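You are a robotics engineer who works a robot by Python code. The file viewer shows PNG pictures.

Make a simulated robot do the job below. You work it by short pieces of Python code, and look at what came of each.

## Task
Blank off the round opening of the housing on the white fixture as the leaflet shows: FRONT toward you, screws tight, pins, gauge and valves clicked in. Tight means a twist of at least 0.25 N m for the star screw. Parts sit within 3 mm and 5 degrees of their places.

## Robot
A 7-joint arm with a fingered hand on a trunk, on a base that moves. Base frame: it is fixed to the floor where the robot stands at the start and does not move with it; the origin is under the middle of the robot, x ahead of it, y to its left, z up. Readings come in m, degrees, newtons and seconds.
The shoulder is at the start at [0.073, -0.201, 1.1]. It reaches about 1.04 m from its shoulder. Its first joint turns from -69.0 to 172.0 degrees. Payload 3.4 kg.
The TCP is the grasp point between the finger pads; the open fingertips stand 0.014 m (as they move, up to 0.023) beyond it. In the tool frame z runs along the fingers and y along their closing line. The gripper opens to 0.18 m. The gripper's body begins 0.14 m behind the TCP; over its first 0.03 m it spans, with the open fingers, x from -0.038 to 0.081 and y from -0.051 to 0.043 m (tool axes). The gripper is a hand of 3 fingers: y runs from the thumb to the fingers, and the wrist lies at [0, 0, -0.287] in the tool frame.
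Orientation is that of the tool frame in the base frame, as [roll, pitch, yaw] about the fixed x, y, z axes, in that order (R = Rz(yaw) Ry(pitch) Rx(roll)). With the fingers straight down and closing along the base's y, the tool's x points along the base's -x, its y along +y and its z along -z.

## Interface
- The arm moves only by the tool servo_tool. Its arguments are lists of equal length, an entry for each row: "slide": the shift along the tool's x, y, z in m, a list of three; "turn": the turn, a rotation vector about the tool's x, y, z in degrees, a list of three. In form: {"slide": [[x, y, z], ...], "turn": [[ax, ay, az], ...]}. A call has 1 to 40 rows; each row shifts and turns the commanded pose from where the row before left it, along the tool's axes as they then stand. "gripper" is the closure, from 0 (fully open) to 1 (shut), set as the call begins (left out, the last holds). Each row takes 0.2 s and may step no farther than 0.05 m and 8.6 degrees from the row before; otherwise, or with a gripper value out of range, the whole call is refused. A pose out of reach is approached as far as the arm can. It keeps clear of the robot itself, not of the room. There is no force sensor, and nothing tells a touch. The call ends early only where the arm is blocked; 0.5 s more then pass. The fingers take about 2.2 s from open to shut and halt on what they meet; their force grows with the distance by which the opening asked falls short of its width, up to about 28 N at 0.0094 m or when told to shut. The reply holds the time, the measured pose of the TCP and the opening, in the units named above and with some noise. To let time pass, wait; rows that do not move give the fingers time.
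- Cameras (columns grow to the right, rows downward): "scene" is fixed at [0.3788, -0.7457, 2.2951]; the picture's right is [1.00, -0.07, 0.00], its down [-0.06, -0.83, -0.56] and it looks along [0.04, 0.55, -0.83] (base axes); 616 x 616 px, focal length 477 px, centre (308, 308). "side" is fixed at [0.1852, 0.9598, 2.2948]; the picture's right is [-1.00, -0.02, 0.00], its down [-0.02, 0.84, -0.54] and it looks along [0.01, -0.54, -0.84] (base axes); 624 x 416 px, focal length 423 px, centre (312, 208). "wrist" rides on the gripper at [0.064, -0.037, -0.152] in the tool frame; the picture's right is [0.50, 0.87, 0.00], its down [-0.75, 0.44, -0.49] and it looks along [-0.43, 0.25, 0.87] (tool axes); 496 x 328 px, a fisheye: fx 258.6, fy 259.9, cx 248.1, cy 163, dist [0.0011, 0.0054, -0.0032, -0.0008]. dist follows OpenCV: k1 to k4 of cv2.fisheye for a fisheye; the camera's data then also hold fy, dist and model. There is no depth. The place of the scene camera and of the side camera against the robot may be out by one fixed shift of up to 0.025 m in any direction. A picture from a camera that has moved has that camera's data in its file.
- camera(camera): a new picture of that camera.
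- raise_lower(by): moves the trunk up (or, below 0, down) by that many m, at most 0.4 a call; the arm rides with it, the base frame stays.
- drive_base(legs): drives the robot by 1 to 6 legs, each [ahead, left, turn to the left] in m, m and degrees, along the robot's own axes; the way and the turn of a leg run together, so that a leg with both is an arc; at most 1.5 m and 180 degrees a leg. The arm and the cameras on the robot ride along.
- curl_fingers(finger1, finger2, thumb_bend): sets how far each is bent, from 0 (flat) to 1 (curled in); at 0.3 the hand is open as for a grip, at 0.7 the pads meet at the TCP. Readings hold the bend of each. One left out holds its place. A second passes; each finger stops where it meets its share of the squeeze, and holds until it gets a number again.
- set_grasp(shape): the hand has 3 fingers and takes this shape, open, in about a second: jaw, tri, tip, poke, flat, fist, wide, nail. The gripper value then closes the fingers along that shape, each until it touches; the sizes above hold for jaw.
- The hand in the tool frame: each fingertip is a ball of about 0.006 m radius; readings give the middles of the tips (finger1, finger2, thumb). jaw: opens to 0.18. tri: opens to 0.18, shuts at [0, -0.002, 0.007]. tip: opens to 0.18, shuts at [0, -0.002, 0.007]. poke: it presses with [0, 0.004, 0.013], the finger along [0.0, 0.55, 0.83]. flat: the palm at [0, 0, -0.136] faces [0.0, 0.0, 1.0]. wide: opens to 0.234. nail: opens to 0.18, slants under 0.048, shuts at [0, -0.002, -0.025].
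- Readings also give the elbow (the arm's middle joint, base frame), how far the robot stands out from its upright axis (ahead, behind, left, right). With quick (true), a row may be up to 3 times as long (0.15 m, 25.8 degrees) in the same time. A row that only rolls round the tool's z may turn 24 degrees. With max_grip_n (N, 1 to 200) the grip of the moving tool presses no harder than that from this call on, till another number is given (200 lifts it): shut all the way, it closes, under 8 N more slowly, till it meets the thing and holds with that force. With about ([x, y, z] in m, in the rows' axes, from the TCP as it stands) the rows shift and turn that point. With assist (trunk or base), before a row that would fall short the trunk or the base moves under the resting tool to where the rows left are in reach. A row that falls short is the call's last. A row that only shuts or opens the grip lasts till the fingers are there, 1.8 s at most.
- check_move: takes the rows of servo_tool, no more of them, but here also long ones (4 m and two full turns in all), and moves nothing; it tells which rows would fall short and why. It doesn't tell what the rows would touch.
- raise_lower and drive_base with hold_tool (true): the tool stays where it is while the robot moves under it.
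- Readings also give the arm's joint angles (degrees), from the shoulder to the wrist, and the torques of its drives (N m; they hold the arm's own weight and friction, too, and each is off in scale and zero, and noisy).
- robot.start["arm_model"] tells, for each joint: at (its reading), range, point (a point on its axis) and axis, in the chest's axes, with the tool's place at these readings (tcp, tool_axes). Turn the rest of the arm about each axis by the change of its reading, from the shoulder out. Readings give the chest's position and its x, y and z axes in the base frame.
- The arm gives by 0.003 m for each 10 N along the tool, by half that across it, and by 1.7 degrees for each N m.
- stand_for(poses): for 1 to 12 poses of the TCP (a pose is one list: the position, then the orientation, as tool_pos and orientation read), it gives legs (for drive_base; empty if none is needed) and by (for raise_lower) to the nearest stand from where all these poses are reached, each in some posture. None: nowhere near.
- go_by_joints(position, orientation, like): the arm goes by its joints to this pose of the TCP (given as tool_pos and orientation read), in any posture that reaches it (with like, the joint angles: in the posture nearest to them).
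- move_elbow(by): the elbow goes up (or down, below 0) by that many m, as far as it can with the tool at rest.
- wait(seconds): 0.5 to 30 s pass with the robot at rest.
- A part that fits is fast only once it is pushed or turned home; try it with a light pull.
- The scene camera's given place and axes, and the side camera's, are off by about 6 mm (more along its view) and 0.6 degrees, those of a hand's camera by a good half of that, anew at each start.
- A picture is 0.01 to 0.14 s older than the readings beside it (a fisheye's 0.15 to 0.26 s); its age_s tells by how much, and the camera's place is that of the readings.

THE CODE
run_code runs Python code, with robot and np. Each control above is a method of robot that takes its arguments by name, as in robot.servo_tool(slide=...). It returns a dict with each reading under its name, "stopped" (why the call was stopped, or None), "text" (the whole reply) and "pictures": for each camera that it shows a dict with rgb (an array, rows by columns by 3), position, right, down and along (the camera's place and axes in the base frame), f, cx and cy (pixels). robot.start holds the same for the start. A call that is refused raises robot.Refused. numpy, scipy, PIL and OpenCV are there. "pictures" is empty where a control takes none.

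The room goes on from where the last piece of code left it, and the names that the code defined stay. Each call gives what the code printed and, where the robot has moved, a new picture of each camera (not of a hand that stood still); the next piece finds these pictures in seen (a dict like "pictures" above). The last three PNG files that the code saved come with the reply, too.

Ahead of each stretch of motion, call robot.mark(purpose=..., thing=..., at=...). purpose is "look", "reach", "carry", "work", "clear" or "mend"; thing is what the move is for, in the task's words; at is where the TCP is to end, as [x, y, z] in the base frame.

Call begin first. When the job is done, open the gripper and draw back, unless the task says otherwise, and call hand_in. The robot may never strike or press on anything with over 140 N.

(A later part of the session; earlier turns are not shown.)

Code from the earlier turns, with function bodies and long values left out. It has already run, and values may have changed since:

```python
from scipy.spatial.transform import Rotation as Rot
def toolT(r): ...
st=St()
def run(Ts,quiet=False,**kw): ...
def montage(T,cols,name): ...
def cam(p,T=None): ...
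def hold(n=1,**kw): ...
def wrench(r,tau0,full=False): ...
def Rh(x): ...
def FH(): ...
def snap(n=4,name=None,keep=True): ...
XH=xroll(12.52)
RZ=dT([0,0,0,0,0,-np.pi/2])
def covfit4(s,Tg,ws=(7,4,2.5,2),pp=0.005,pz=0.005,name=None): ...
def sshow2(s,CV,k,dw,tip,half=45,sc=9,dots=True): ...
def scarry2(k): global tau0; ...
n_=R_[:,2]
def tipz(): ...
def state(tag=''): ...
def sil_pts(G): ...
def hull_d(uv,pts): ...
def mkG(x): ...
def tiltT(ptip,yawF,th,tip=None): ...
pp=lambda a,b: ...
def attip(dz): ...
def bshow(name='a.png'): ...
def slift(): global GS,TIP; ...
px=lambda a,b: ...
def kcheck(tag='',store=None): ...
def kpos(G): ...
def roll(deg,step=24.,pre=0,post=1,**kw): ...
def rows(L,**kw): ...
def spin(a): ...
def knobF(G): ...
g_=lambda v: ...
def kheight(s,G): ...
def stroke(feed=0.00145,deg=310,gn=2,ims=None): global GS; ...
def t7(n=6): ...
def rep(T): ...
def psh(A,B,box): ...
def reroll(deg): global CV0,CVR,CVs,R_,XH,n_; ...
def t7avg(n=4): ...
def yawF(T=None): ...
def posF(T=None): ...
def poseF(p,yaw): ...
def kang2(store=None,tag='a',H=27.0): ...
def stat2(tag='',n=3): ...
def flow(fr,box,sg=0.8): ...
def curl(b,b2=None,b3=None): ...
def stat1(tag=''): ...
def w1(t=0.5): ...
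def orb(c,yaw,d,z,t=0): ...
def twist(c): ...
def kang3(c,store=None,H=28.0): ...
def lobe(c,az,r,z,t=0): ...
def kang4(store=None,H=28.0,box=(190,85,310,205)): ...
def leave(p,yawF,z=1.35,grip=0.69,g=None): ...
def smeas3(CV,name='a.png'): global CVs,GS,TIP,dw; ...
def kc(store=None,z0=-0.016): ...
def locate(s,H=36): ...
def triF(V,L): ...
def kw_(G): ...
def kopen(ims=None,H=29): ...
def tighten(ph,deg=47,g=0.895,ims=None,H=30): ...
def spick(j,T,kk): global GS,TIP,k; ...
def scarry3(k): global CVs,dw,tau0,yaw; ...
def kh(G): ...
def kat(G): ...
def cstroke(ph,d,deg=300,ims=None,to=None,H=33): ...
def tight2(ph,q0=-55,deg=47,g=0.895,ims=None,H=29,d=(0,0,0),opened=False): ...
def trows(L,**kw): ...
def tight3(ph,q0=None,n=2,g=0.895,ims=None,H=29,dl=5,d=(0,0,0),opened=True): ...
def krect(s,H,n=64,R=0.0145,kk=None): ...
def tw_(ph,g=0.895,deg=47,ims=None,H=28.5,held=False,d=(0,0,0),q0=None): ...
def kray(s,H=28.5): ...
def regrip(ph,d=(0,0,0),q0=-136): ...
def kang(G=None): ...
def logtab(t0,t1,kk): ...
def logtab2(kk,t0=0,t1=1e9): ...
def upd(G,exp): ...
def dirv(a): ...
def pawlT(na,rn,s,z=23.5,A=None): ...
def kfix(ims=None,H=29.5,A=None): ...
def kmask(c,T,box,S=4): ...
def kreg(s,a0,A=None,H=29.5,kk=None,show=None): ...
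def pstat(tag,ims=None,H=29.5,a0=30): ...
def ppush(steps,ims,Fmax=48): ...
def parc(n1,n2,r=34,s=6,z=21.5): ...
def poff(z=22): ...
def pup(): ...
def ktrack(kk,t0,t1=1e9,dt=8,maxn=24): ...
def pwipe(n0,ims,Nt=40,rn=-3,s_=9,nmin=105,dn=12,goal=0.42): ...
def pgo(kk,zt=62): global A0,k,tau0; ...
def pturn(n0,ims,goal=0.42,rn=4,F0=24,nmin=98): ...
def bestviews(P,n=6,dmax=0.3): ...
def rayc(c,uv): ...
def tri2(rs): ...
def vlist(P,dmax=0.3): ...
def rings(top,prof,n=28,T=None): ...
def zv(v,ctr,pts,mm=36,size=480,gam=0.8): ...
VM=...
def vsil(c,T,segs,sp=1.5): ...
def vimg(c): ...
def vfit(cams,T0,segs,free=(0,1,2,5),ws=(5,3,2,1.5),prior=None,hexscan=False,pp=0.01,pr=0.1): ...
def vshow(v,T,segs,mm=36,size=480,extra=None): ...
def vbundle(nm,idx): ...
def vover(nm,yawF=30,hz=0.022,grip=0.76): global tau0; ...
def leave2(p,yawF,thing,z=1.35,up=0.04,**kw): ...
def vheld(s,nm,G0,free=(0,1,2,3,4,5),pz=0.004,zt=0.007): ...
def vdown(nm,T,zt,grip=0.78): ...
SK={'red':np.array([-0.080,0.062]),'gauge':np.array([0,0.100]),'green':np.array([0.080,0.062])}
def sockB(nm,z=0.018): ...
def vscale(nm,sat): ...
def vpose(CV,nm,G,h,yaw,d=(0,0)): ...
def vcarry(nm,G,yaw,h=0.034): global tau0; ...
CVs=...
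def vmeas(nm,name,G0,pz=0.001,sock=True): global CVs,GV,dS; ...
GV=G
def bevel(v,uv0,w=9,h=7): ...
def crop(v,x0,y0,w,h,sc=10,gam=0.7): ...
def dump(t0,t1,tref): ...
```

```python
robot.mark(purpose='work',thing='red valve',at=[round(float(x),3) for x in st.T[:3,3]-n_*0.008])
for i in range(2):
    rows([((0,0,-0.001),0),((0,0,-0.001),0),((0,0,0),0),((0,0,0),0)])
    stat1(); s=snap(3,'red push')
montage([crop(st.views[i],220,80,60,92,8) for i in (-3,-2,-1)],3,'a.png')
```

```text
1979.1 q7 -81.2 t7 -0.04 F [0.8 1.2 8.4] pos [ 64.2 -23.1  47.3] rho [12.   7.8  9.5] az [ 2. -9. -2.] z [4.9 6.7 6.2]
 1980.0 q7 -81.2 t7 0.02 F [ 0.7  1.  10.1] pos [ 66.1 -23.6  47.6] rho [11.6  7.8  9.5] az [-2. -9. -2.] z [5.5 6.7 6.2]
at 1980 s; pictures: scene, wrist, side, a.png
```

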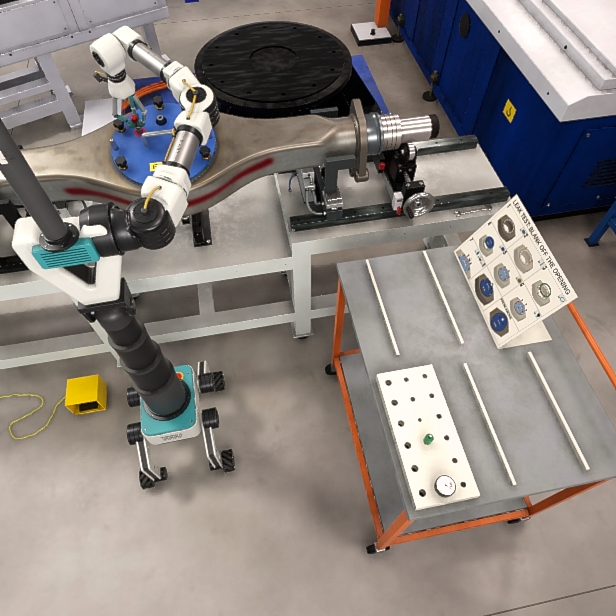

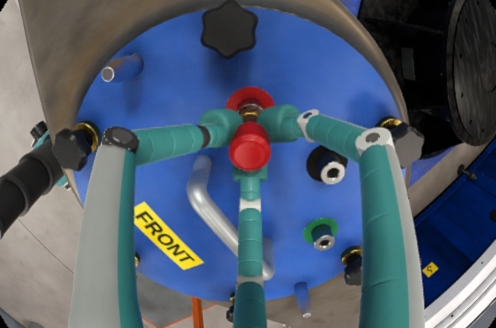

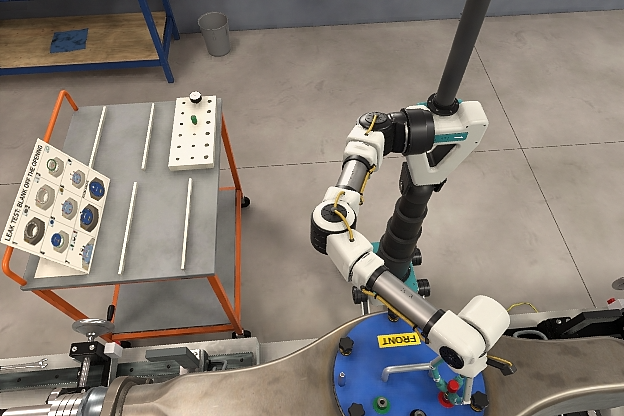

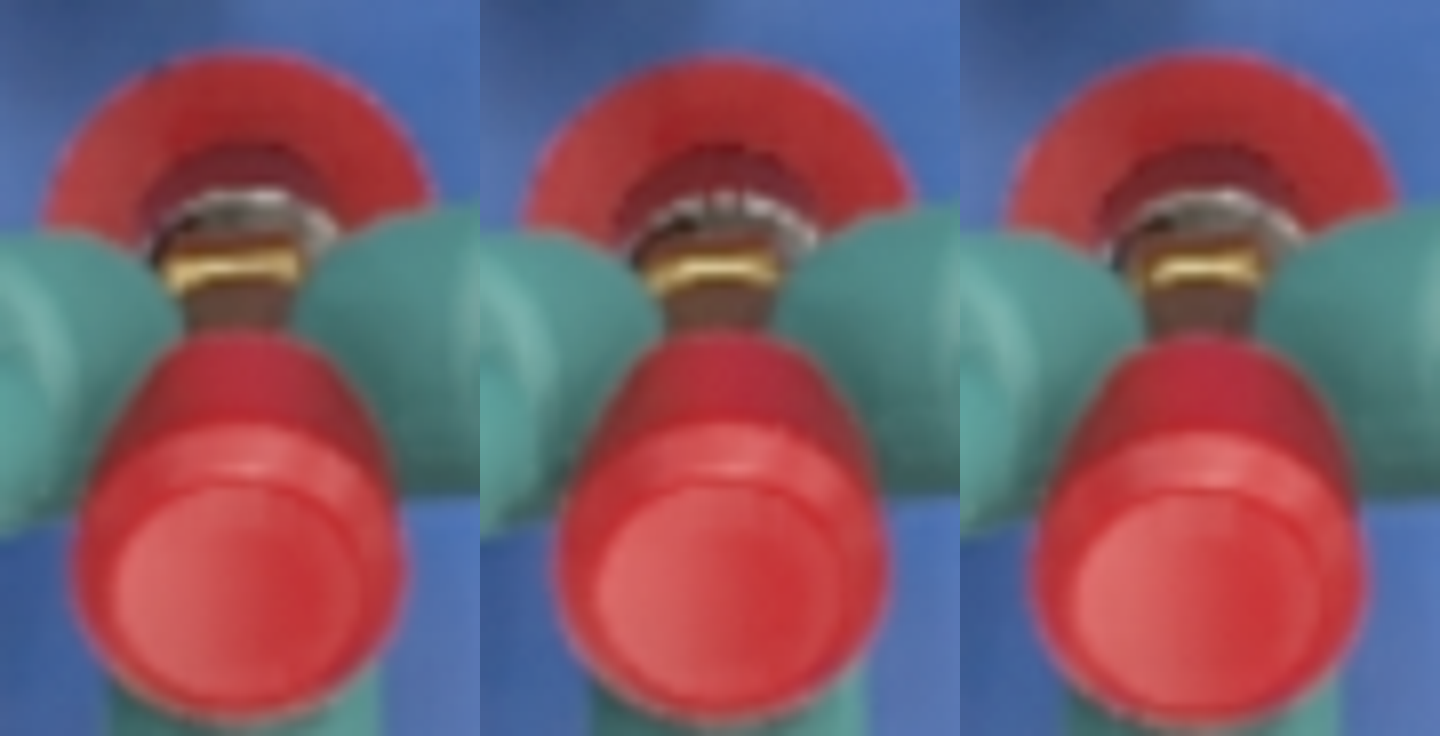

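```python
def press(nmax=3,Fmax=18,d=0.002,name='push'):
    f0=FH()[2]; z0=posF(toolT(st.r))[2]
    for i in range(nmax):
        rows([((0,0,-d/2),0),((0,0,-d/2),0),((0,0,0),0),((0,0,0),0)])
        stat1(); s=snap(2,name); f=FH()[2]
        if f<f0-0.8 or f>Fmax: break
        f0=f
press(3,16)
montage([crop(st.views[i],220,80,60,92,8) for i in (-4,-3,-2,-1)],4,'a.png')
```

```text
1980.9 q7 -81.3 t7 0.04 F [ 0.3  1.2 10.1] pos [ 66.1 -23.8  43.9] rho [12.4  7.8  9.5] az [ 4. -9. -2.] z [5.7 6.7 6.2]
 1982.2 q7 -81.3 t7 0.03 F [0.9 1.5 8.8] pos [ 66.8 -23.9  40.8] rho [12.2  8.5  9.5] az [ -3. -16.  -2.] z [5.4 5.  6.2]
at 1982 s; pictures: scene, wrist, side, a.png
```

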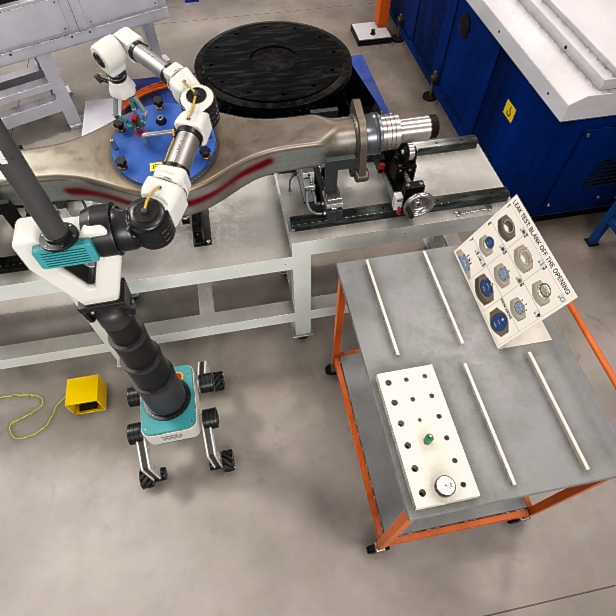

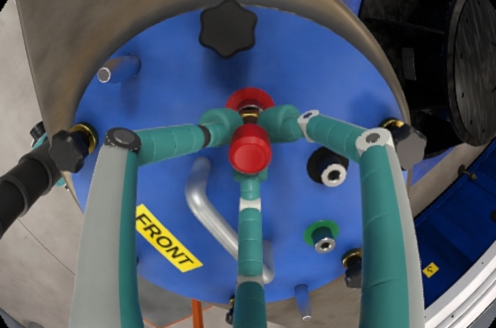

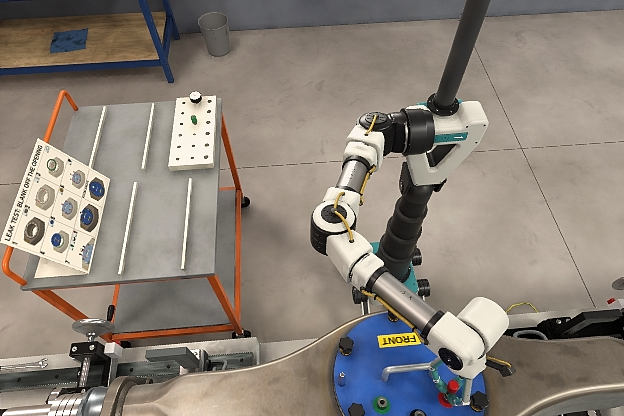

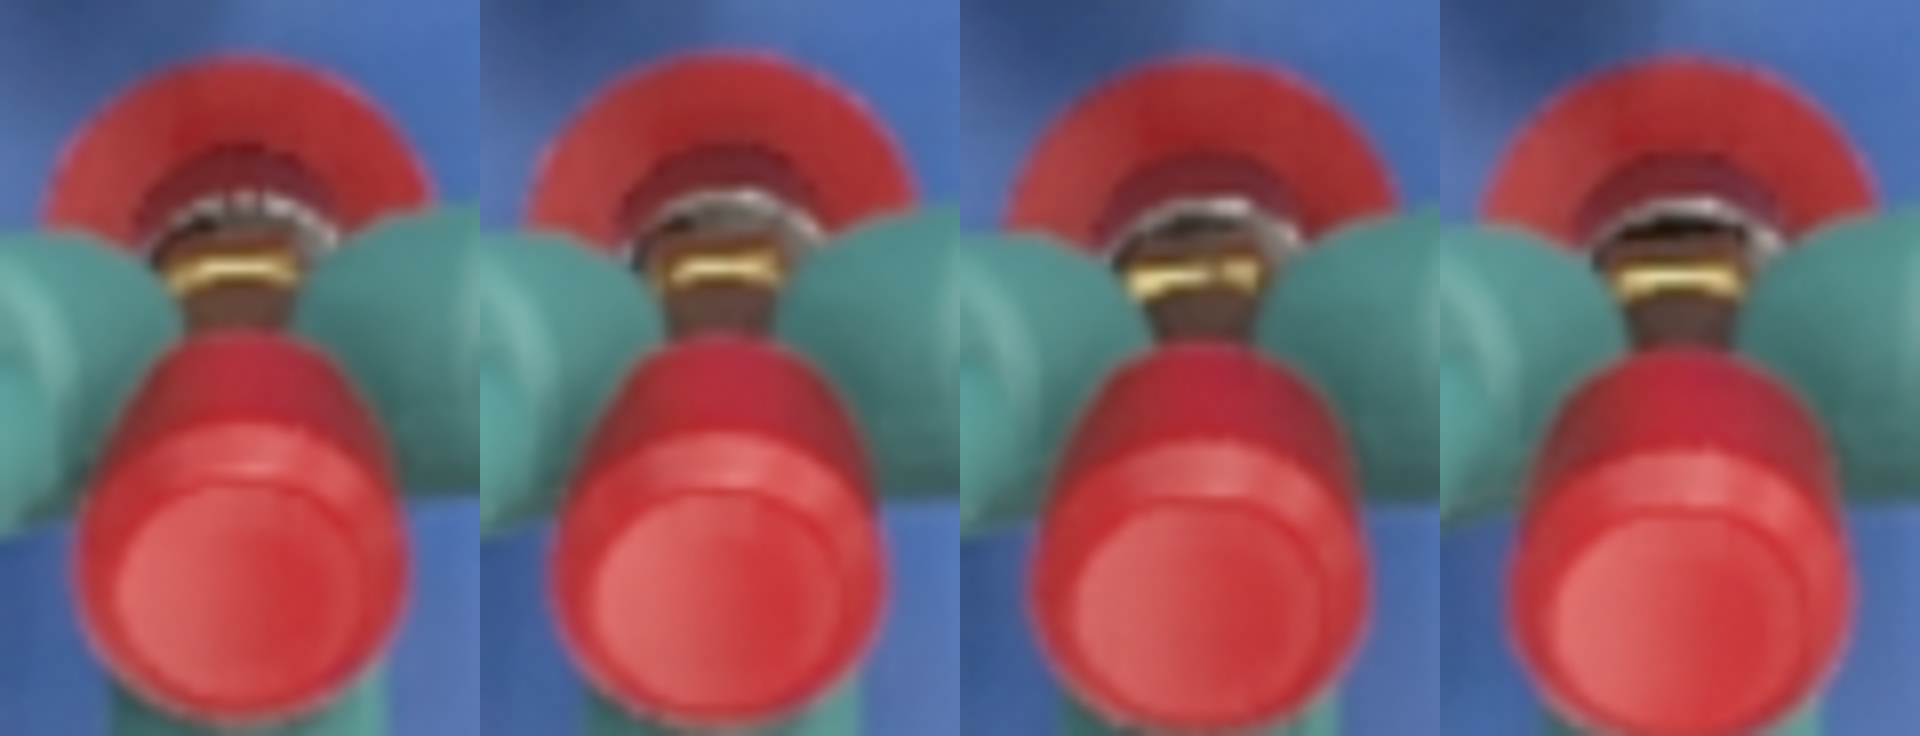

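```python
hold(3,gripper=1.0,max_grip_n=10); stat1('grip')
press(2,16)
montage([crop(st.views[i],220,80,60,96,8) for i in (-4,-3,-2,-1)],4,'a.png')
```

```text
t 1982.9 pos [-0.1428, 0.759, 1.2343] ori [173.5, -11.9, 127.1] w 0.0131 q [103.7, 30.6, -92.9, 68.0, -89.0, 87.4, -81.3] base [-0.1794, 0.0617, 98.0] stop None
  meas-cmd mm [ 0.9  -0.76  3.25  0.24  0.25 -0.24]
grip 1982.9 q7 -81.3 t7 0.0 F [0.8 1.9 8.8] pos [ 66.8 -23.7  40.7] rho [11.6  8.5  9.5] az [ -1. -16.  -2.] z [6.  5.  6.2]
 1983.8 q7 -81.3 t7 0.01 F [ 1.   1.9 12.2] pos [ 65.6 -23.4  41.6] rho [12.   7.6  9.5] az [  2. -14.  -2.] z [5.4 5.1 6.2]
 1984.7 q7 -81.4 t7 0.07 F [ 1.1  2.4 14.1] pos [ 66.5 -23.5  40.4] rho [11.7  7.2  8.9] az [  3. -18.  -3.] z [6.1 5.8 5.6]
at 1985 s; pictures: scene, wrist, side, a.png
```

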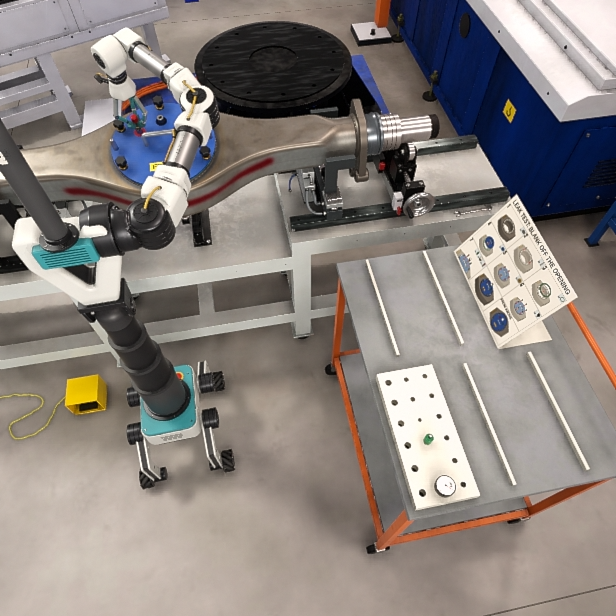

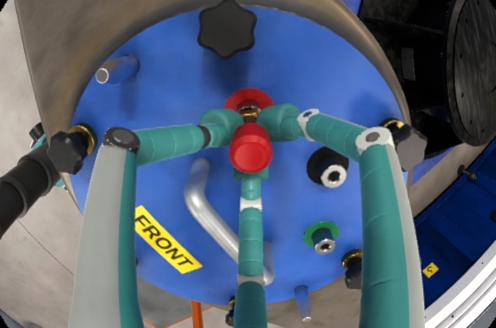

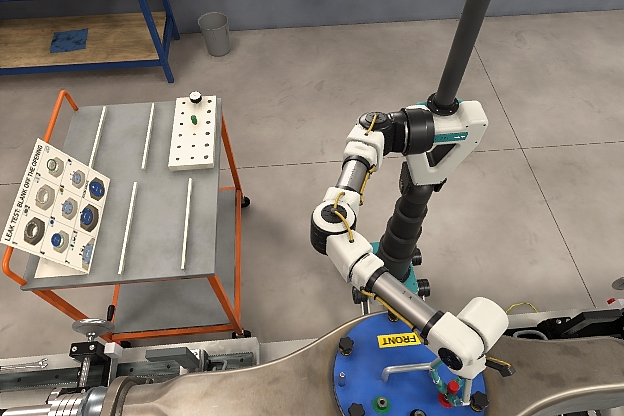

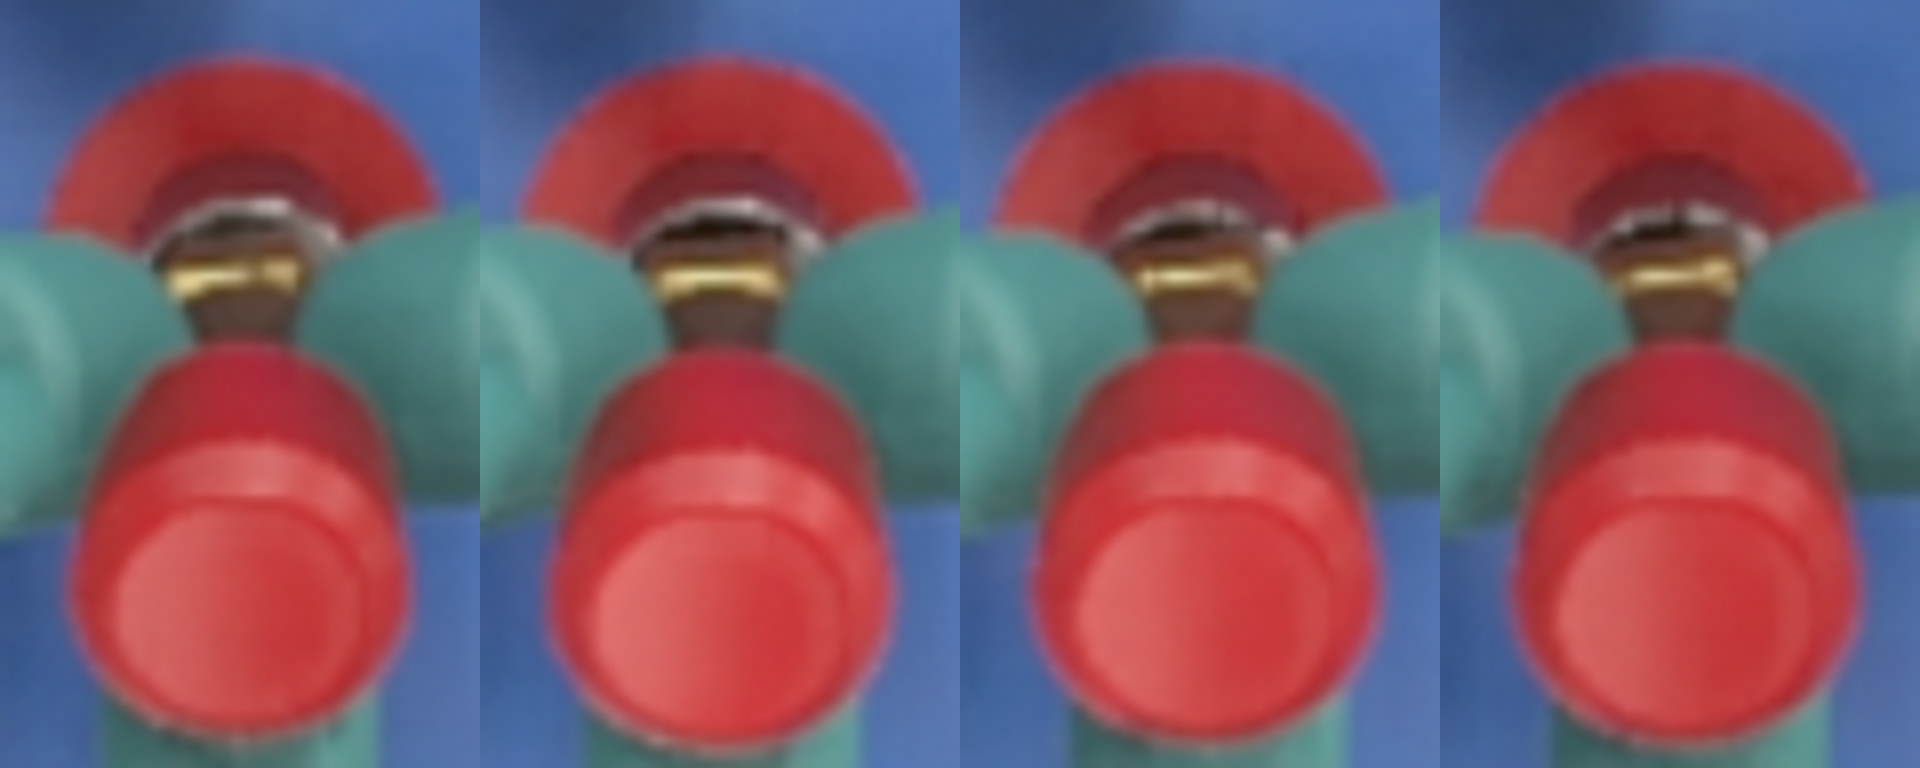

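```python
def capw(v):
    I=v['rgb'].astype(np.float32); red=I[...,0]-I[...,2]
    ws=[]
    for y in range(140,166):
        r=red[y]; m=r[240:260].mean()
        if m<80: continue
        # subpixel edges
        bl=r[222:226].mean(); br=r[275:279].mean()
        il=r[231:235].max(); ir=r[266:270].max()
        a=(np.clip((r[222:238]-bl)/(np.median(r[234:240])-bl),0,1)).sum(); b=(np.clip((r[262:279]-br)/(np.median(r[260:266])-br),0,1)).sum()
        ws.append((y,238-a,262+b))
    ws=np.array(ws); w=ws[:,2]-ws[:,1]; j=np.argsort(w)[-5:]
    return w[j].mean(),ws[j,0].mean(),(ws[j,1]+ws[j,2]).mean()/2
import io,contextlib
C_=CVs.copy()
for i in range(607,len(st.views)):
    v=st.views[i]
    with contextlib.redirect_stdout(io.StringIO()): C_=covfit4(v,C_,pp=0.004,pz=0.0003)
    c=cam(v); cp=np.linalg.inv(C_@RZ)@np.r_[c['position'],1]; w,y,x=capw(v)
    print(i,v['name'],'handz',posF(v['Tm'])[2].round(1),'cam in cover',(cp[:3]*1000).round(1),'cap w',round(w,2),round(y,1),round(x,1),'dist',round(2*11.6*258.6/w,1),'capz',round(cp[2]*1000-np.sqrt((2*11.6*258.6/w)**2-74**2),1))
```

```text
607 red hover handz 73.3 cam in cover [-143.3   86.7  231. ] cap w 40.43 152.0 252.2 dist 148.4 capz 102.4
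608 red low handz 57.6 cam in cover [-137.5   93.4  217.5] cap w 40.79 153.0 251.9 dist 147.1 capz 90.4
609 red in handz 51.9 cam in cover [-139.8   91.9  212.8] cap w 40.73 149.0 249.3 dist 147.3 capz 85.5
610 red contact2 handz 51.9 cam in cover [-139.8   91.9  212.8] cap w 40.71 149.0 249.3 dist 147.4 capz 85.4
611 red shift handz 51.7 cam in cover [-138.1   91.5  211.4] cap w 41.16 150.0 249.6 dist 145.8 capz 85.8
612 red down handz 50.0 cam in cover [-137.5   90.5  211.1] cap w 41.03 151.0 249.3 dist 146.2 capz 85.0
613 red down2 handz 49.0 cam in cover [-137.6   90.7  209. ] cap w 41.41 151.0 249.9 dist 144.9 capz 84.5
614 red push handz 47.3 cam in cover [-137.9   90.9  207.7] cap w 41.46 151.0 250.3 dist 144.7 capz 83.4
615 red push handz 47.6 cam in cover [-137.7   90.4  206.8] cap w 41.75 152.0 249.9 dist 143.7 capz 83.6
616 push handz 43.9 cam in cover [-137.3   90.8  204.9] cap w 42.33 153.0 250.1 dist 141.7 capz 84.0
617 push handz 40.8 cam in cover [-136.7   90.7  202.7] cap w 42.74 154.0 250.2 dist 140.4 capz 83.4
618 push handz 41.6 cam in cover [-136.7   90.8  201.8] cap w 43.02 153.0 250.8 dist 139.5 capz 83.5
619 push handz 40.4 cam in cover [-136.8   90.8  200.9] cap w 42.87 153.0 250.8 dist 139.9 capz 82.1
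at 1985 s; pictures: none, as the robot has not moved
```

```python
robot.mark(purpose='work',thing='red valve',at=[round(float(x),3) for x in st.T[:3,3]+n_*0.014])
rows([((0,0,0.004),0),((0,0,0.004),0),((0,0,0.003),0),((0,0,0.003),0),((0,0,0),0),((0,0,0),0)])
stat1(); s=snap(4,'red pull'); print(posF())
def capz(i0):
    global C_
    for i in range(i0,len(st.views)):
        v=st.views[i]
        with contextlib.redirect_stdout(io.StringIO()): C_=covfit4(v,C_,pp=0.004,pz=0.0003)
        c=cam(v); cp=np.linalg.inv(C_@RZ)@np.r_[c['position'],1]; w,y,x=capw(v)
        print(i,v['name'],'handz',posF(v['Tm'])[2].round(1),'cam in cover',(cp[:3]*1000).round(1),'cap w',round(w,2),round(y,1),round(x,1),'capz',round(cp[2]*1000-np.sqrt((2*11.6*258.6/w)**2-74**2),1))
capz(len(st.views)-2)
montage([crop(st.views[i],220,80,60,96,8) for i in (608,-2,-1)],3,'a.png')
```

```text
1986.2 q7 -81.1 t7 0.07 F [-0.5  0.8 -5.5] pos [ 65.5 -22.2  46.4] rho [11.7  7.2 10. ] az [ 3. -5. -3.] z [6.1 6.  7.1]
[ 66.0311 -23.6033  47.3368]
619 push handz 40.4 cam in cover [-136.8   90.8  200.9] cap w 42.87 153.0 250.8 capz 82.1
620 red pull handz 46.4 cam in cover [-136.4   92.7  205.2] cap w 42.47 153.0 250.8 capz 84.9
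at 1986 s; pictures: scene, wrist, side, a.png
```

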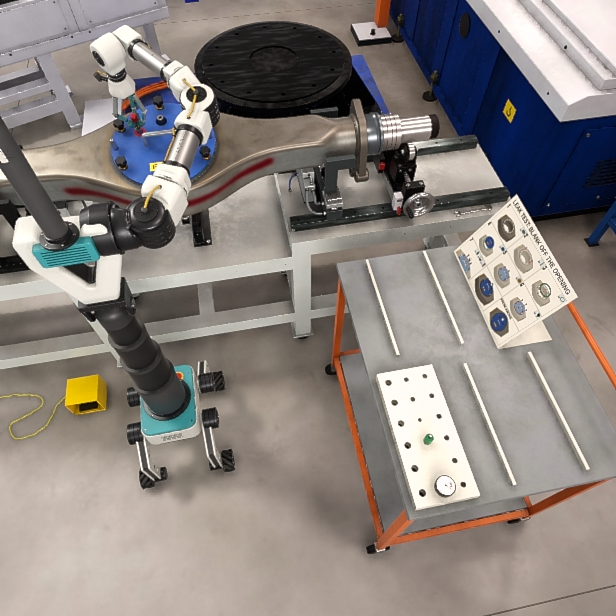

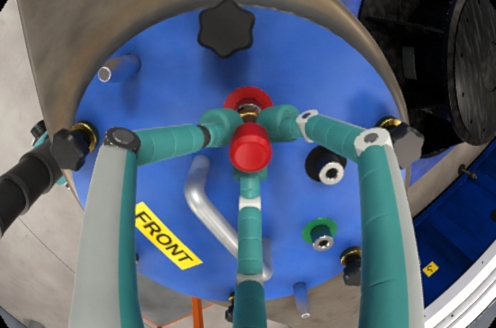

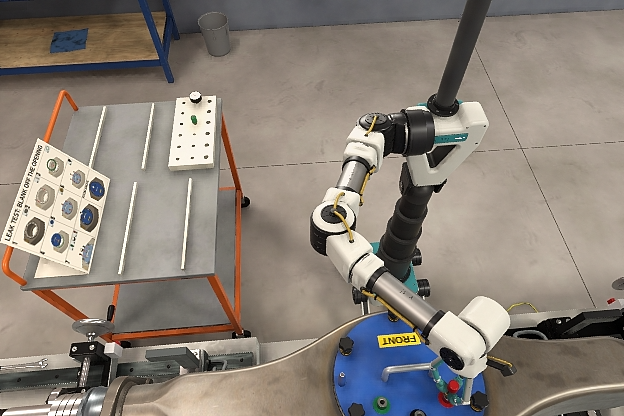

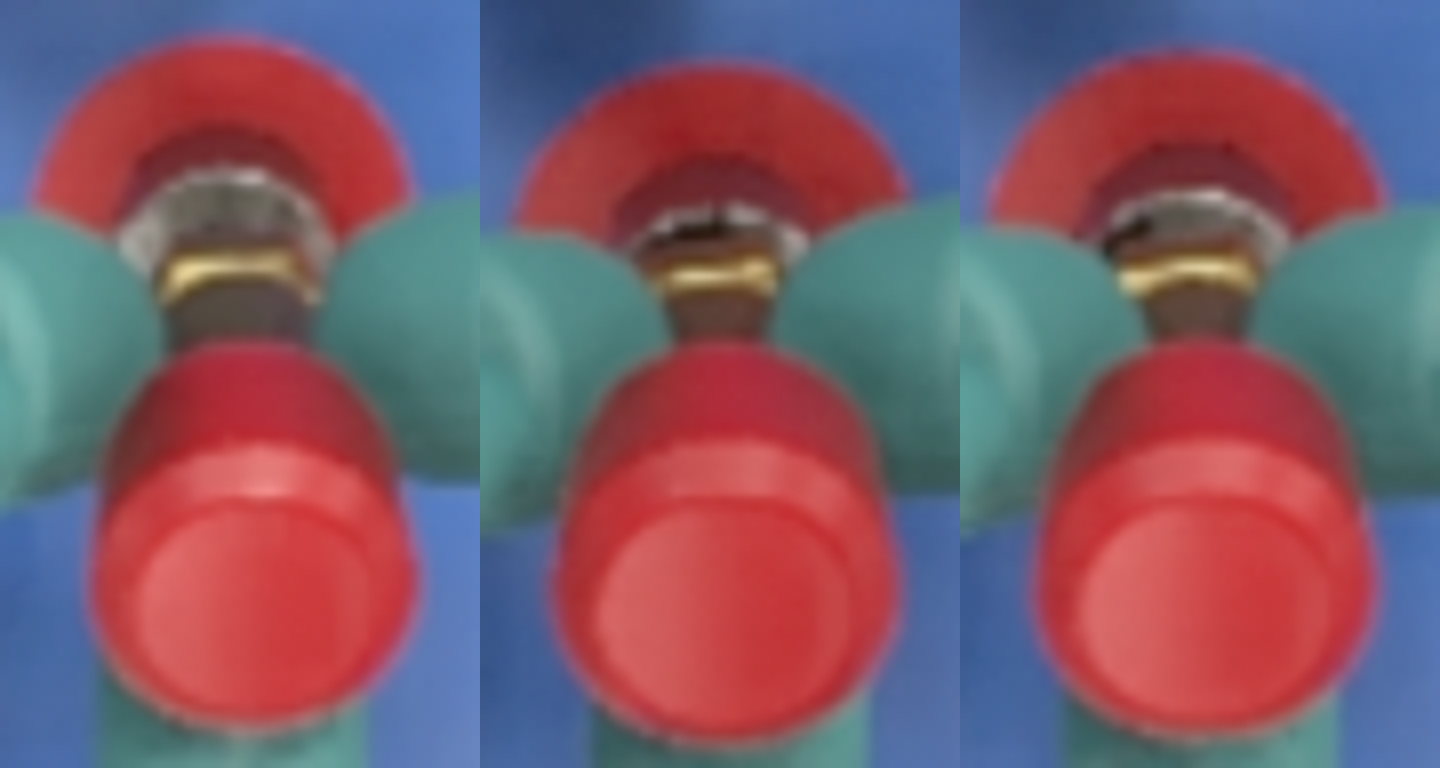

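```python
rows([((0,0,0.0015),0),((0,0,0.0015),0),((0,0,0),0),((0,0,0),0)])
stat1(); s=snap(4,'red pull2'); print(posF()); capz(len(st.views)-2)
montage([crop(st.views[i],220,80,60,96,8) for i in (608,-2,-1)],3,'a.png')
```

```text
1987.9 q7 -80.9 t7 0.08 F [0.1 2.4 1.3] pos [ 66.4 -23.7  49.9] rho [12.   9.  10.5] az [ 2. -8.  2.] z [5.1 6.2 5.6]
[ 66.0311 -23.6033  50.3368]
620 red pull handz 46.4 cam in cover [-136.5   92.7  205.2] cap w 42.47 153.0 250.8 capz 84.9
621 red pull2 handz 49.9 cam in cover [-137.7   91.7  210.1] cap w 42.82 153.0 250.5 capz 91.2
at 1988 s; pictures: scene, wrist, side, a.png
```

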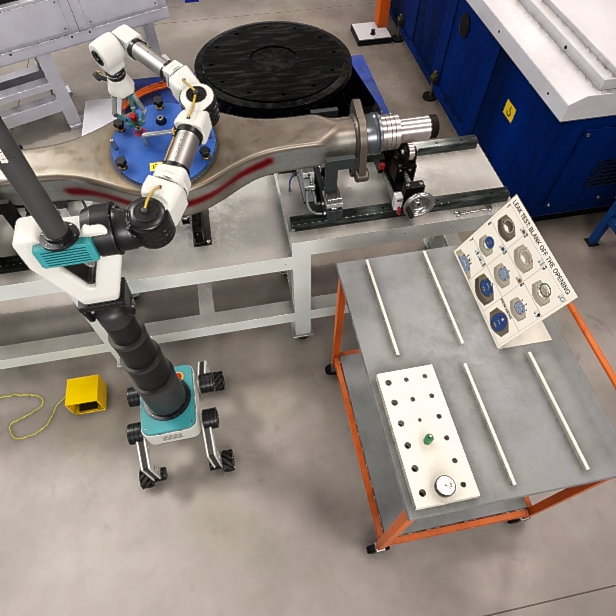

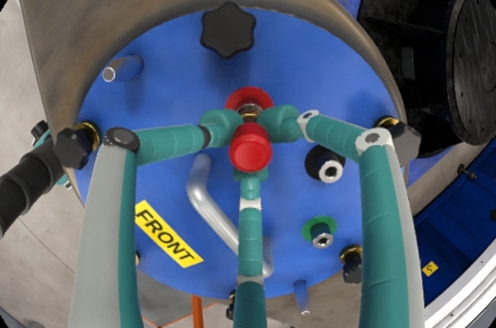

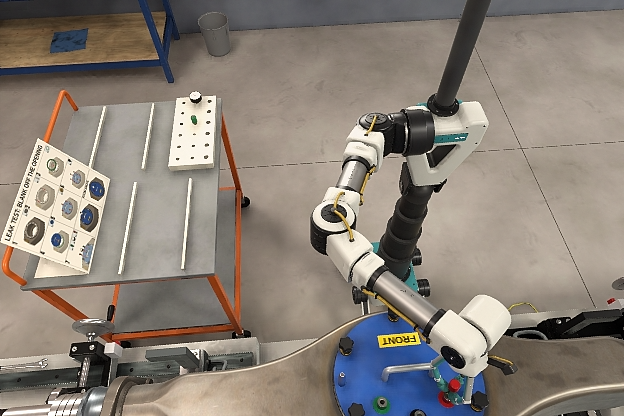

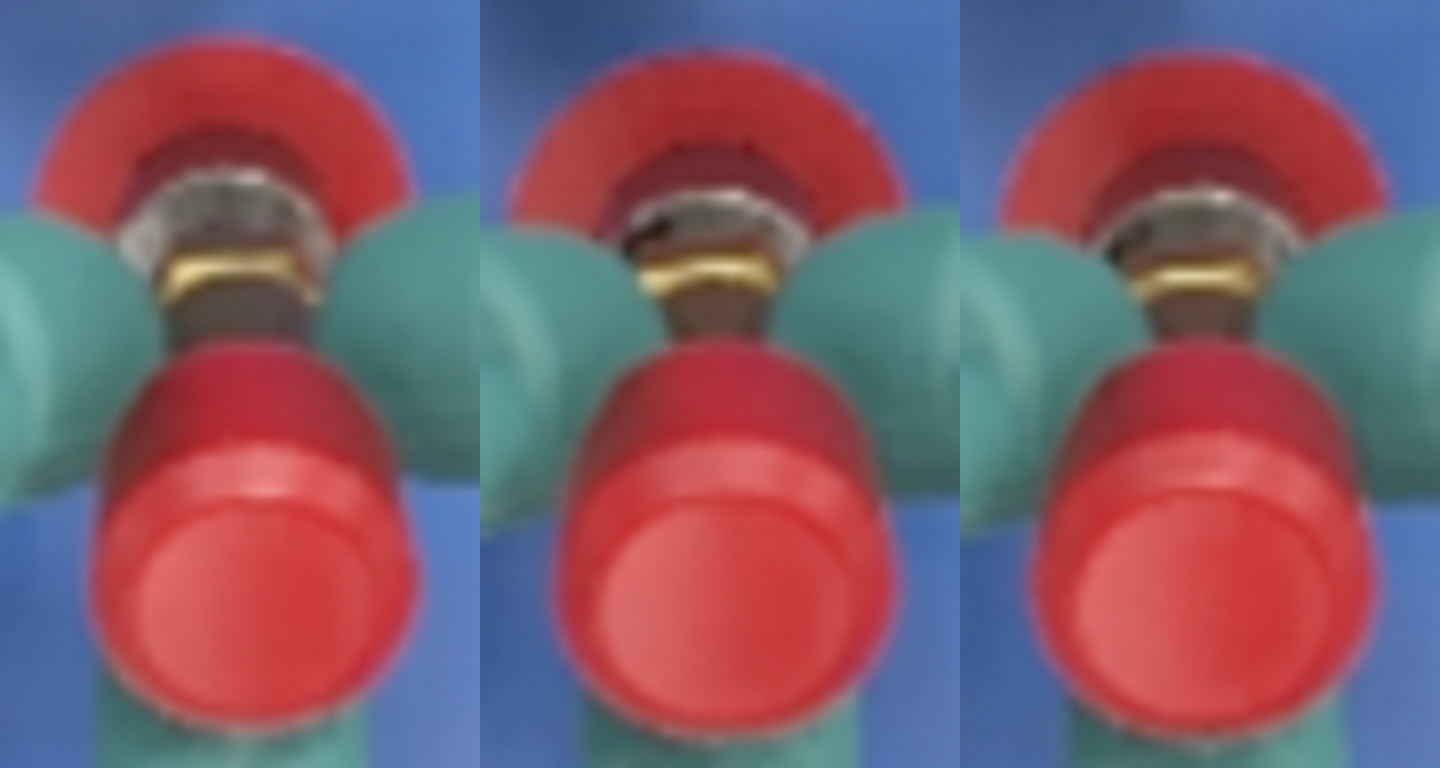

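```python
for i in (605,606,607,608,609,617,619,621):
    tp=np.array(st.views[i]['rd']['fingertips']); print(i,np.hypot(tp[:,0],tp[:,1]).round(4)*1000,tp[:,2]*1000,st.views[i]['rd'].get('opening'), (tp[:,:2].mean(0)*1000).round(1))
print(GV.round(4))
G608=None
with contextlib.redirect_stdout(io.StringIO()): CVs=covfit4(st.views[608],CVs,pp=0.004,pz=0.0003)
G0=GV.copy(); G0[2,3]=-0.030; G0[:3,:3]=(np.linalg.inv(st.T)@CVs@RZ)[:3,:3]@Rot.from_euler('z',0).as_matrix()
# keep the spin about the axis
a=np.arctan2(*(G0[:3,:3].T@GV[:3,0])[[1,0]]); G0[:3,:3]=G0[:3,:3]@Rot.from_euler('z',a).as_matrix()
T,G=vmeas('red','red free',G0,pz=0.002)
```

```text
605 [14.4 12.6 12.3] [6.5 6.6 7.4] None [0.5 0. ]
606 [14.4 11.7 12.3] [6.5 6.8 7.4] None [0.9 0.1]
607 [15.3 13.5 12.3] [7.2 7.1 7.4] None [0.7 0.7]
608 [13.4 10.8 12.3] [6.1 7.4 7.4] None [ 0.7 -0.1]
609 [11.5  8.3  9.5] [6.6 5.5 6.2] None [0.9 0.4]
617 [12.2  8.5  9.5] [5.4 5.  6.2] None [1.5 0.7]
619 [11.7  7.2  8.9] [6.1 5.8 5.6] None [1.5 0.9]
621 [12.   9.  10.5] [5.1 6.2 5.6] None [1.1 0.5]
[[ 0.998  -0.0374 -0.0507  0.0024]
 [-0.0389 -0.9989 -0.0277 -0.0014]
 [-0.0496  0.0296 -0.9983 -0.0236]
 [ 0.      0.      0.      1.    ]]
  cover [0.6 0.8 1. ] turn -0.26 n [141, 16, 26] med 0.14
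  top in tool [  4.8  -1.8 -30.4] hex foot [ 2.3 -0.  23.3] tilt [-2.6  1.8] {'n': 60, 'sc': 44, 'med': 0.17} rho [12.   9.  10.5]
  foot off [-0.2 -0.3 16.1] stem tip off [ 0.3 -0.4  4.1] lean [-2.7  0.6] F [0.1 2.4 1.3]
at 1988 s; pictures: a.png
```

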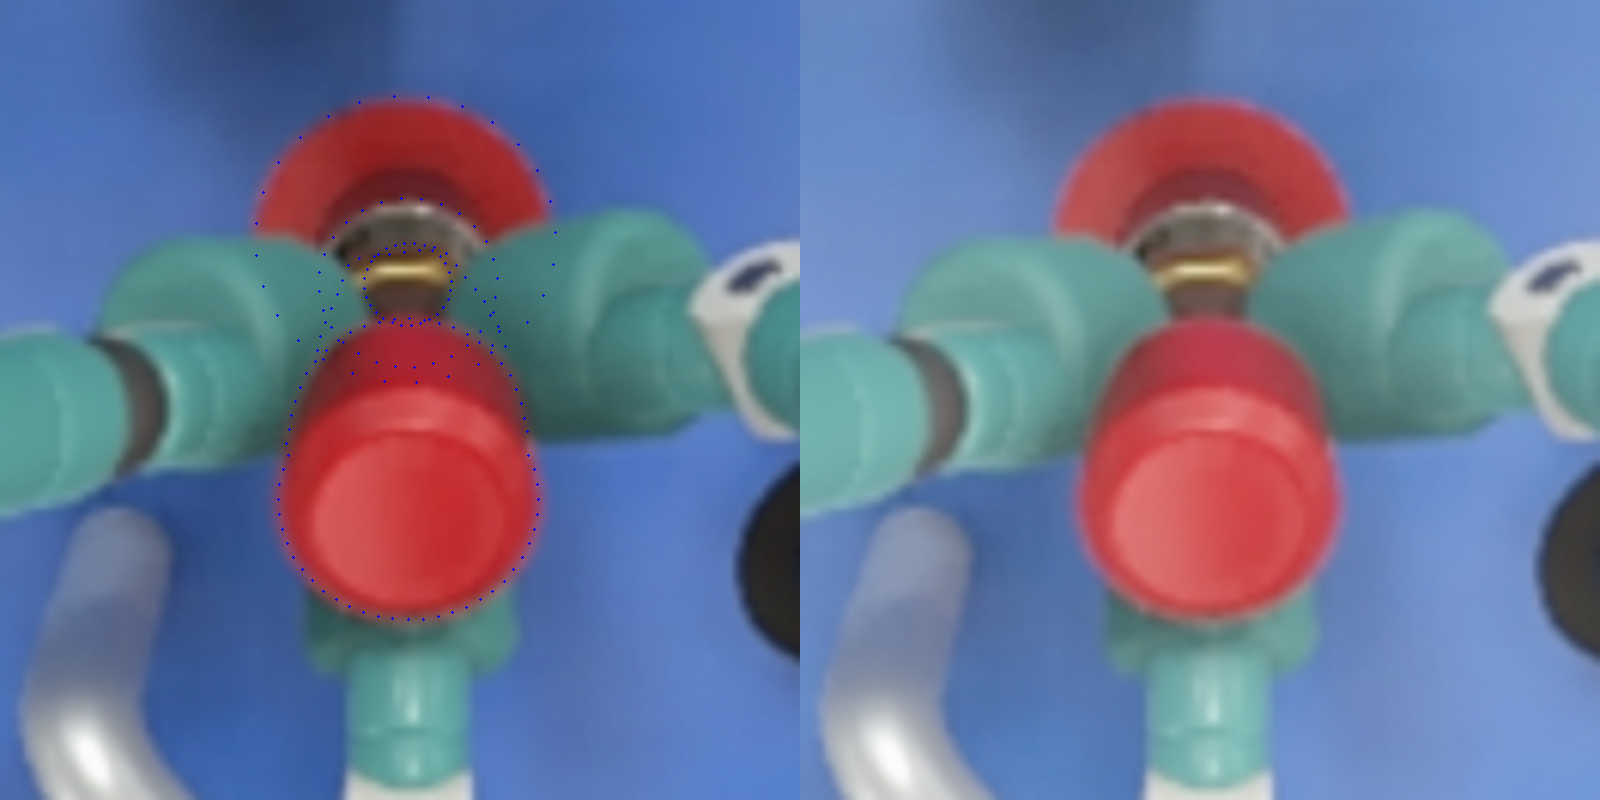

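```python
def square(T,G,nm,frac=0.8,L2=0.012):
    "turn the hand about the stem's tip so that the part stands square"
    L=VM[nm][-1][2]/1000; tip=(T@[0,0,-L-L2,1])[:3]; nn=(CVs@RZ)[:3,2]; rv=Rot.align_vectors([nn],[T[:3,2]])[0].as_rotvec()*frac; Q=Rot.from_rotvec(rv).as_matrix()
    Tn=st.T.copy(); Tn[:3,:3]=Q@Tn[:3,:3]; Tn[:3,3]=tip+Q@(Tn[:3,3]-tip); return Tn
Tn=square(T,G,'red',0.75); print(posF(Tn)-posF())
robot.mark(purpose='work',thing='red valve',at=[round(float(x),3) for x in Tn[:3,3]-n_*0.016])
T2=Tn.copy(); T2[:3,3]-=n_*0.003; T3=Tn.copy(); T3[:3,3]-=n_*0.006
run([Tn,T2,T3,T3,T3],quiet=True,gripper=1.0,max_grip_n=16); stat1(); i0=len(st.views); snap(2,'p')
for i in range(2):
    rows([((0,0,-0.0015),0),((0,0,-0.0015),0),((0,0,0),0),((0,0,0),0)]); stat1(); snap(2,'p')
capz(i0)
montage([crop(st.views[i],220,80,60,96,8) for i in (-4,-3,-2,-1)],4,'a.png')
```

```text
[ 1.2205 -0.2646 -0.0637]
 1989.5 q7 -81.5 t7 0.07 F [1.6 2.2 3.7] pos [ 68.2 -24.5  44. ] rho [12.2  6.2  9.1] az [ -1. -17.   1.] z [6.4 4.2 5.8]
 1991.0 q7 -81.5 t7 0.01 F [0.9 3.1 4. ] pos [ 68.4 -24.7  43.8] rho [11.3  7.7  9.1] az [  0. -20.   1.] z [4.8 5.  5.8]
 1992.5 q7 -81.6 t7 0.06 F [1.9 2.5 8.3] pos [ 66.8 -23.7  43.1] rho [11.8  6.8  9.1] az [  0. -15.   1.] z [4.9 6.9 5.8]
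623 p handz 44.0 cam in cover [-131.8   89.3  206.4] cap w 42.8 151.0 251.2 capz 87.3
624 p handz 43.8 cam in cover [-132.1   89.   205.7] cap w 42.7 151.0 251.4 capz 86.2
625 p handz 43.1 cam in cover [-131.9   89.2  205.1] cap w 42.63 153.0 251.9 capz 85.4
at 1992 s; pictures: scene, wrist, side, a.png
```

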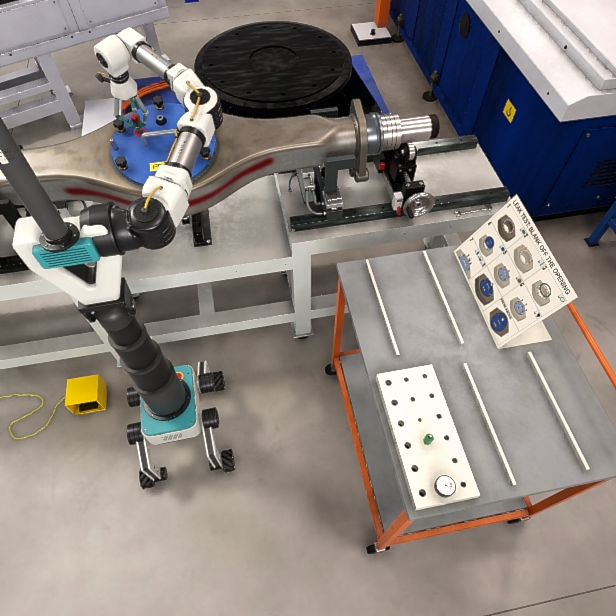

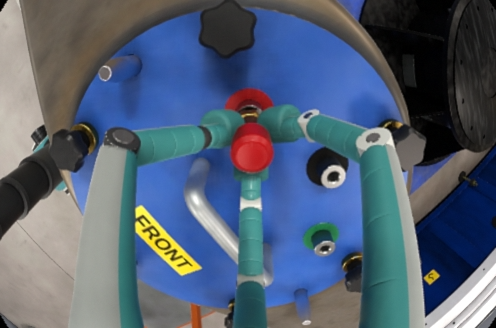

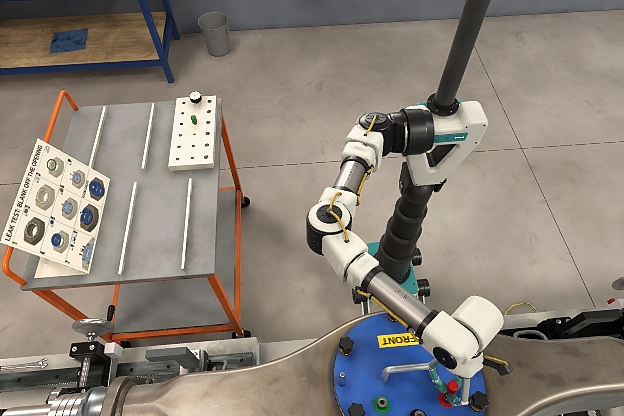

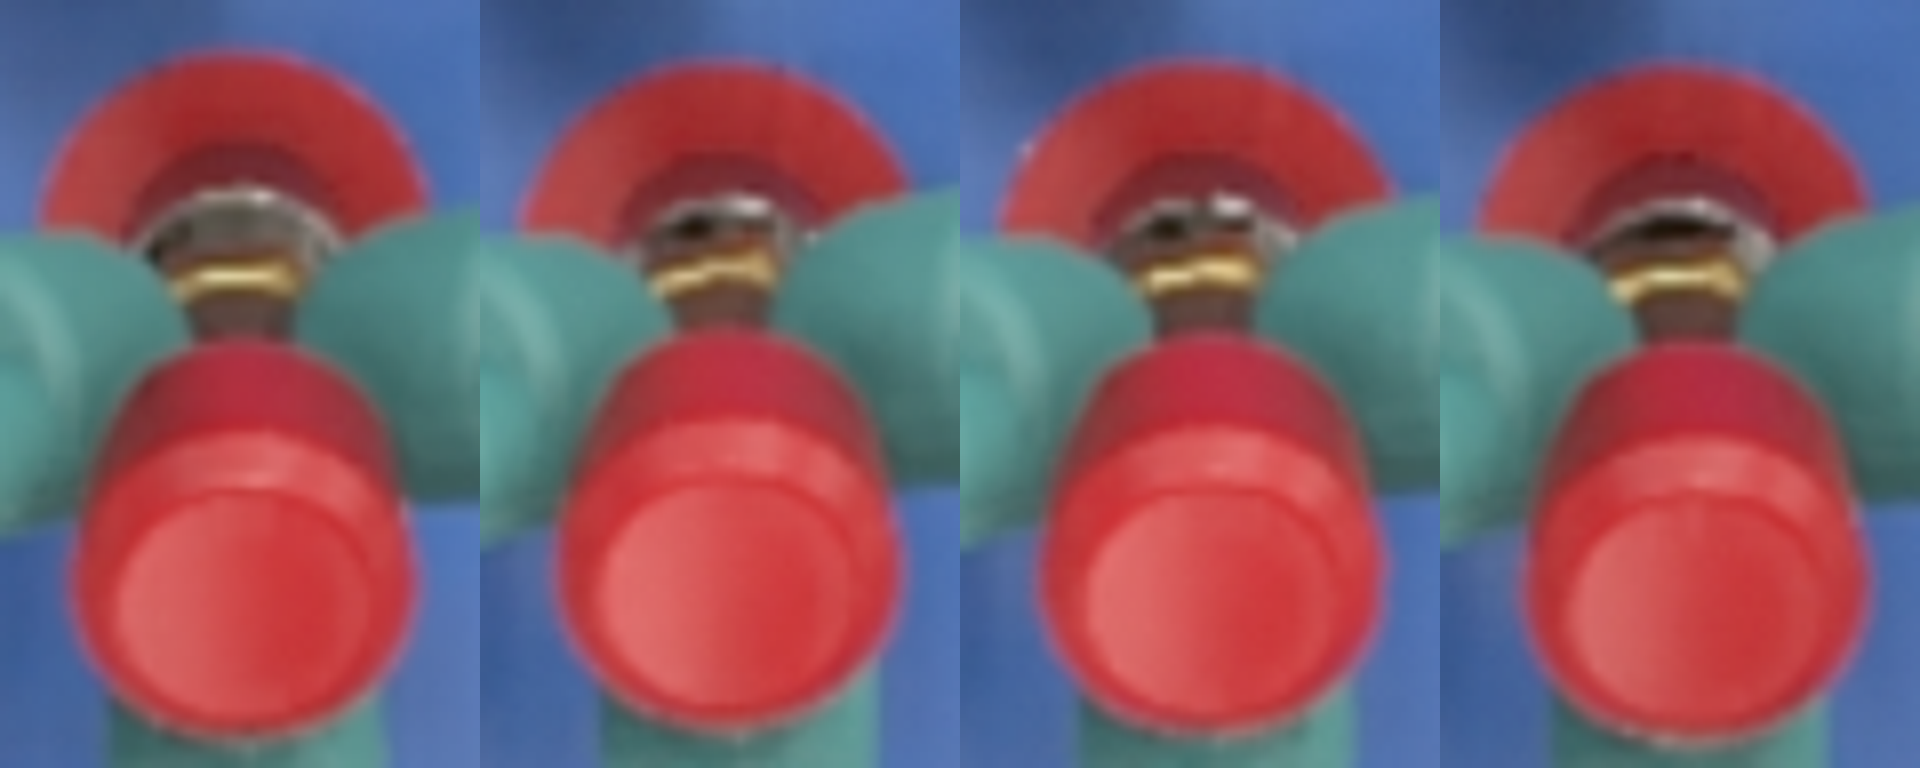

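```python
def capz(i0):
    global C_
    for i in range(i0,len(st.views)):
        v=st.views[i]
        with contextlib.redirect_stdout(io.StringIO()): C_=covfit4(v,C_,pp=0.004,pz=0.0003)
        c=cam(v); cp=(np.linalg.inv(C_@RZ)@np.r_[c['position'],1])[:3]*1000; w,y,x=capw(v); hd=np.linalg.norm(cp[:2]-SK['red']*1000)
        print(i,v['name'],'handz',posF(v['Tm'])[2].round(1),'cam',cp.round(1),'cap w',round(w,2),round(y,1),round(x,1),'h',round(cp[2]-np.sqrt((2*11.6*258.6/w)**2-hd**2)+2.3-71.8,1))
i0=len(st.views)
for i in range(4):
    rows([((0,0,-0.0015),0),((0,0,-0.0015),0),((0,0,0),0),((0,0,0),0)]); stat1(); snap(2,'p')
    if FH()[2]>21: break
capz(i0-1)
montage([crop(st.views[i],220,80,60,96,8) for i in (-4,-3,-2,-1)],4,'a.png')
```

```text
1994.0 q7 -81.7 t7 -0.03 F [ 2.6  3.6 13.3] pos [ 67.6 -23.3  41.6] rho [12.2  7.2  9.1] az [  2. -13.   1.] z [5.2 5.9 5.8]
 1995.5 q7 -81.8 t7 0.16 F [ 10.  -20.2  -2.7] pos [ 68.9 -31.8  26.2] rho [17.5 24.2  3.1] az [-207. -182.  176.] z [-4.1 -8.2  2. ]
 1998.5 q7 -81.9 t7 -0.03 F [ 0.2  0.2 -0.1] pos [ 68.3 -23.5  28.8] rho [ 7.8 15.5  3.7] az [ 106. -175.   -2.] z [ 6.2 -0.8  6.9]
 2001.4 q7 -81.6 t7 0.03 F [0.3 0.4 0.6] pos [ 65.7 -25.8  27. ] rho [ 7.4 16.9  3.4] az [ 107. -171.    2.] z [ 5.  -1.1  7.8]
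625 p handz 43.1 cam [-131.9   89.2  205.1] cap w 42.63 153.0 251.9 h 7.6
626 p handz 41.6 cam [-131.6   88.8  203.8] cap w 42.73 153.0 251.5 h 6.5
Traceback (most recent call last):
  File "code523", line 12, in <module>
    capz(i0-1)
    ~~~~^^^^^^
  File "code523", line 6, in capz
    c=cam(v); cp=(np.linalg.inv(C_@RZ)@np.r_[c['position'],1])[:3]*1000; w,y,x=capw(v); hd=np.linalg.norm(cp[:2]-SK['red']*1000)
                                                                               ~~~~^^^
  File "code518", line 12, in capw
    ws=np.array(ws); w=ws[:,2]-ws[:,1]; j=np.argsort(w)[-5:]
                       ~~^^^^^
IndexError: too many indices for array: array is 1-dimensional, but 2 were indexed
at 2002 s; pictures: scene, wrist, side
```

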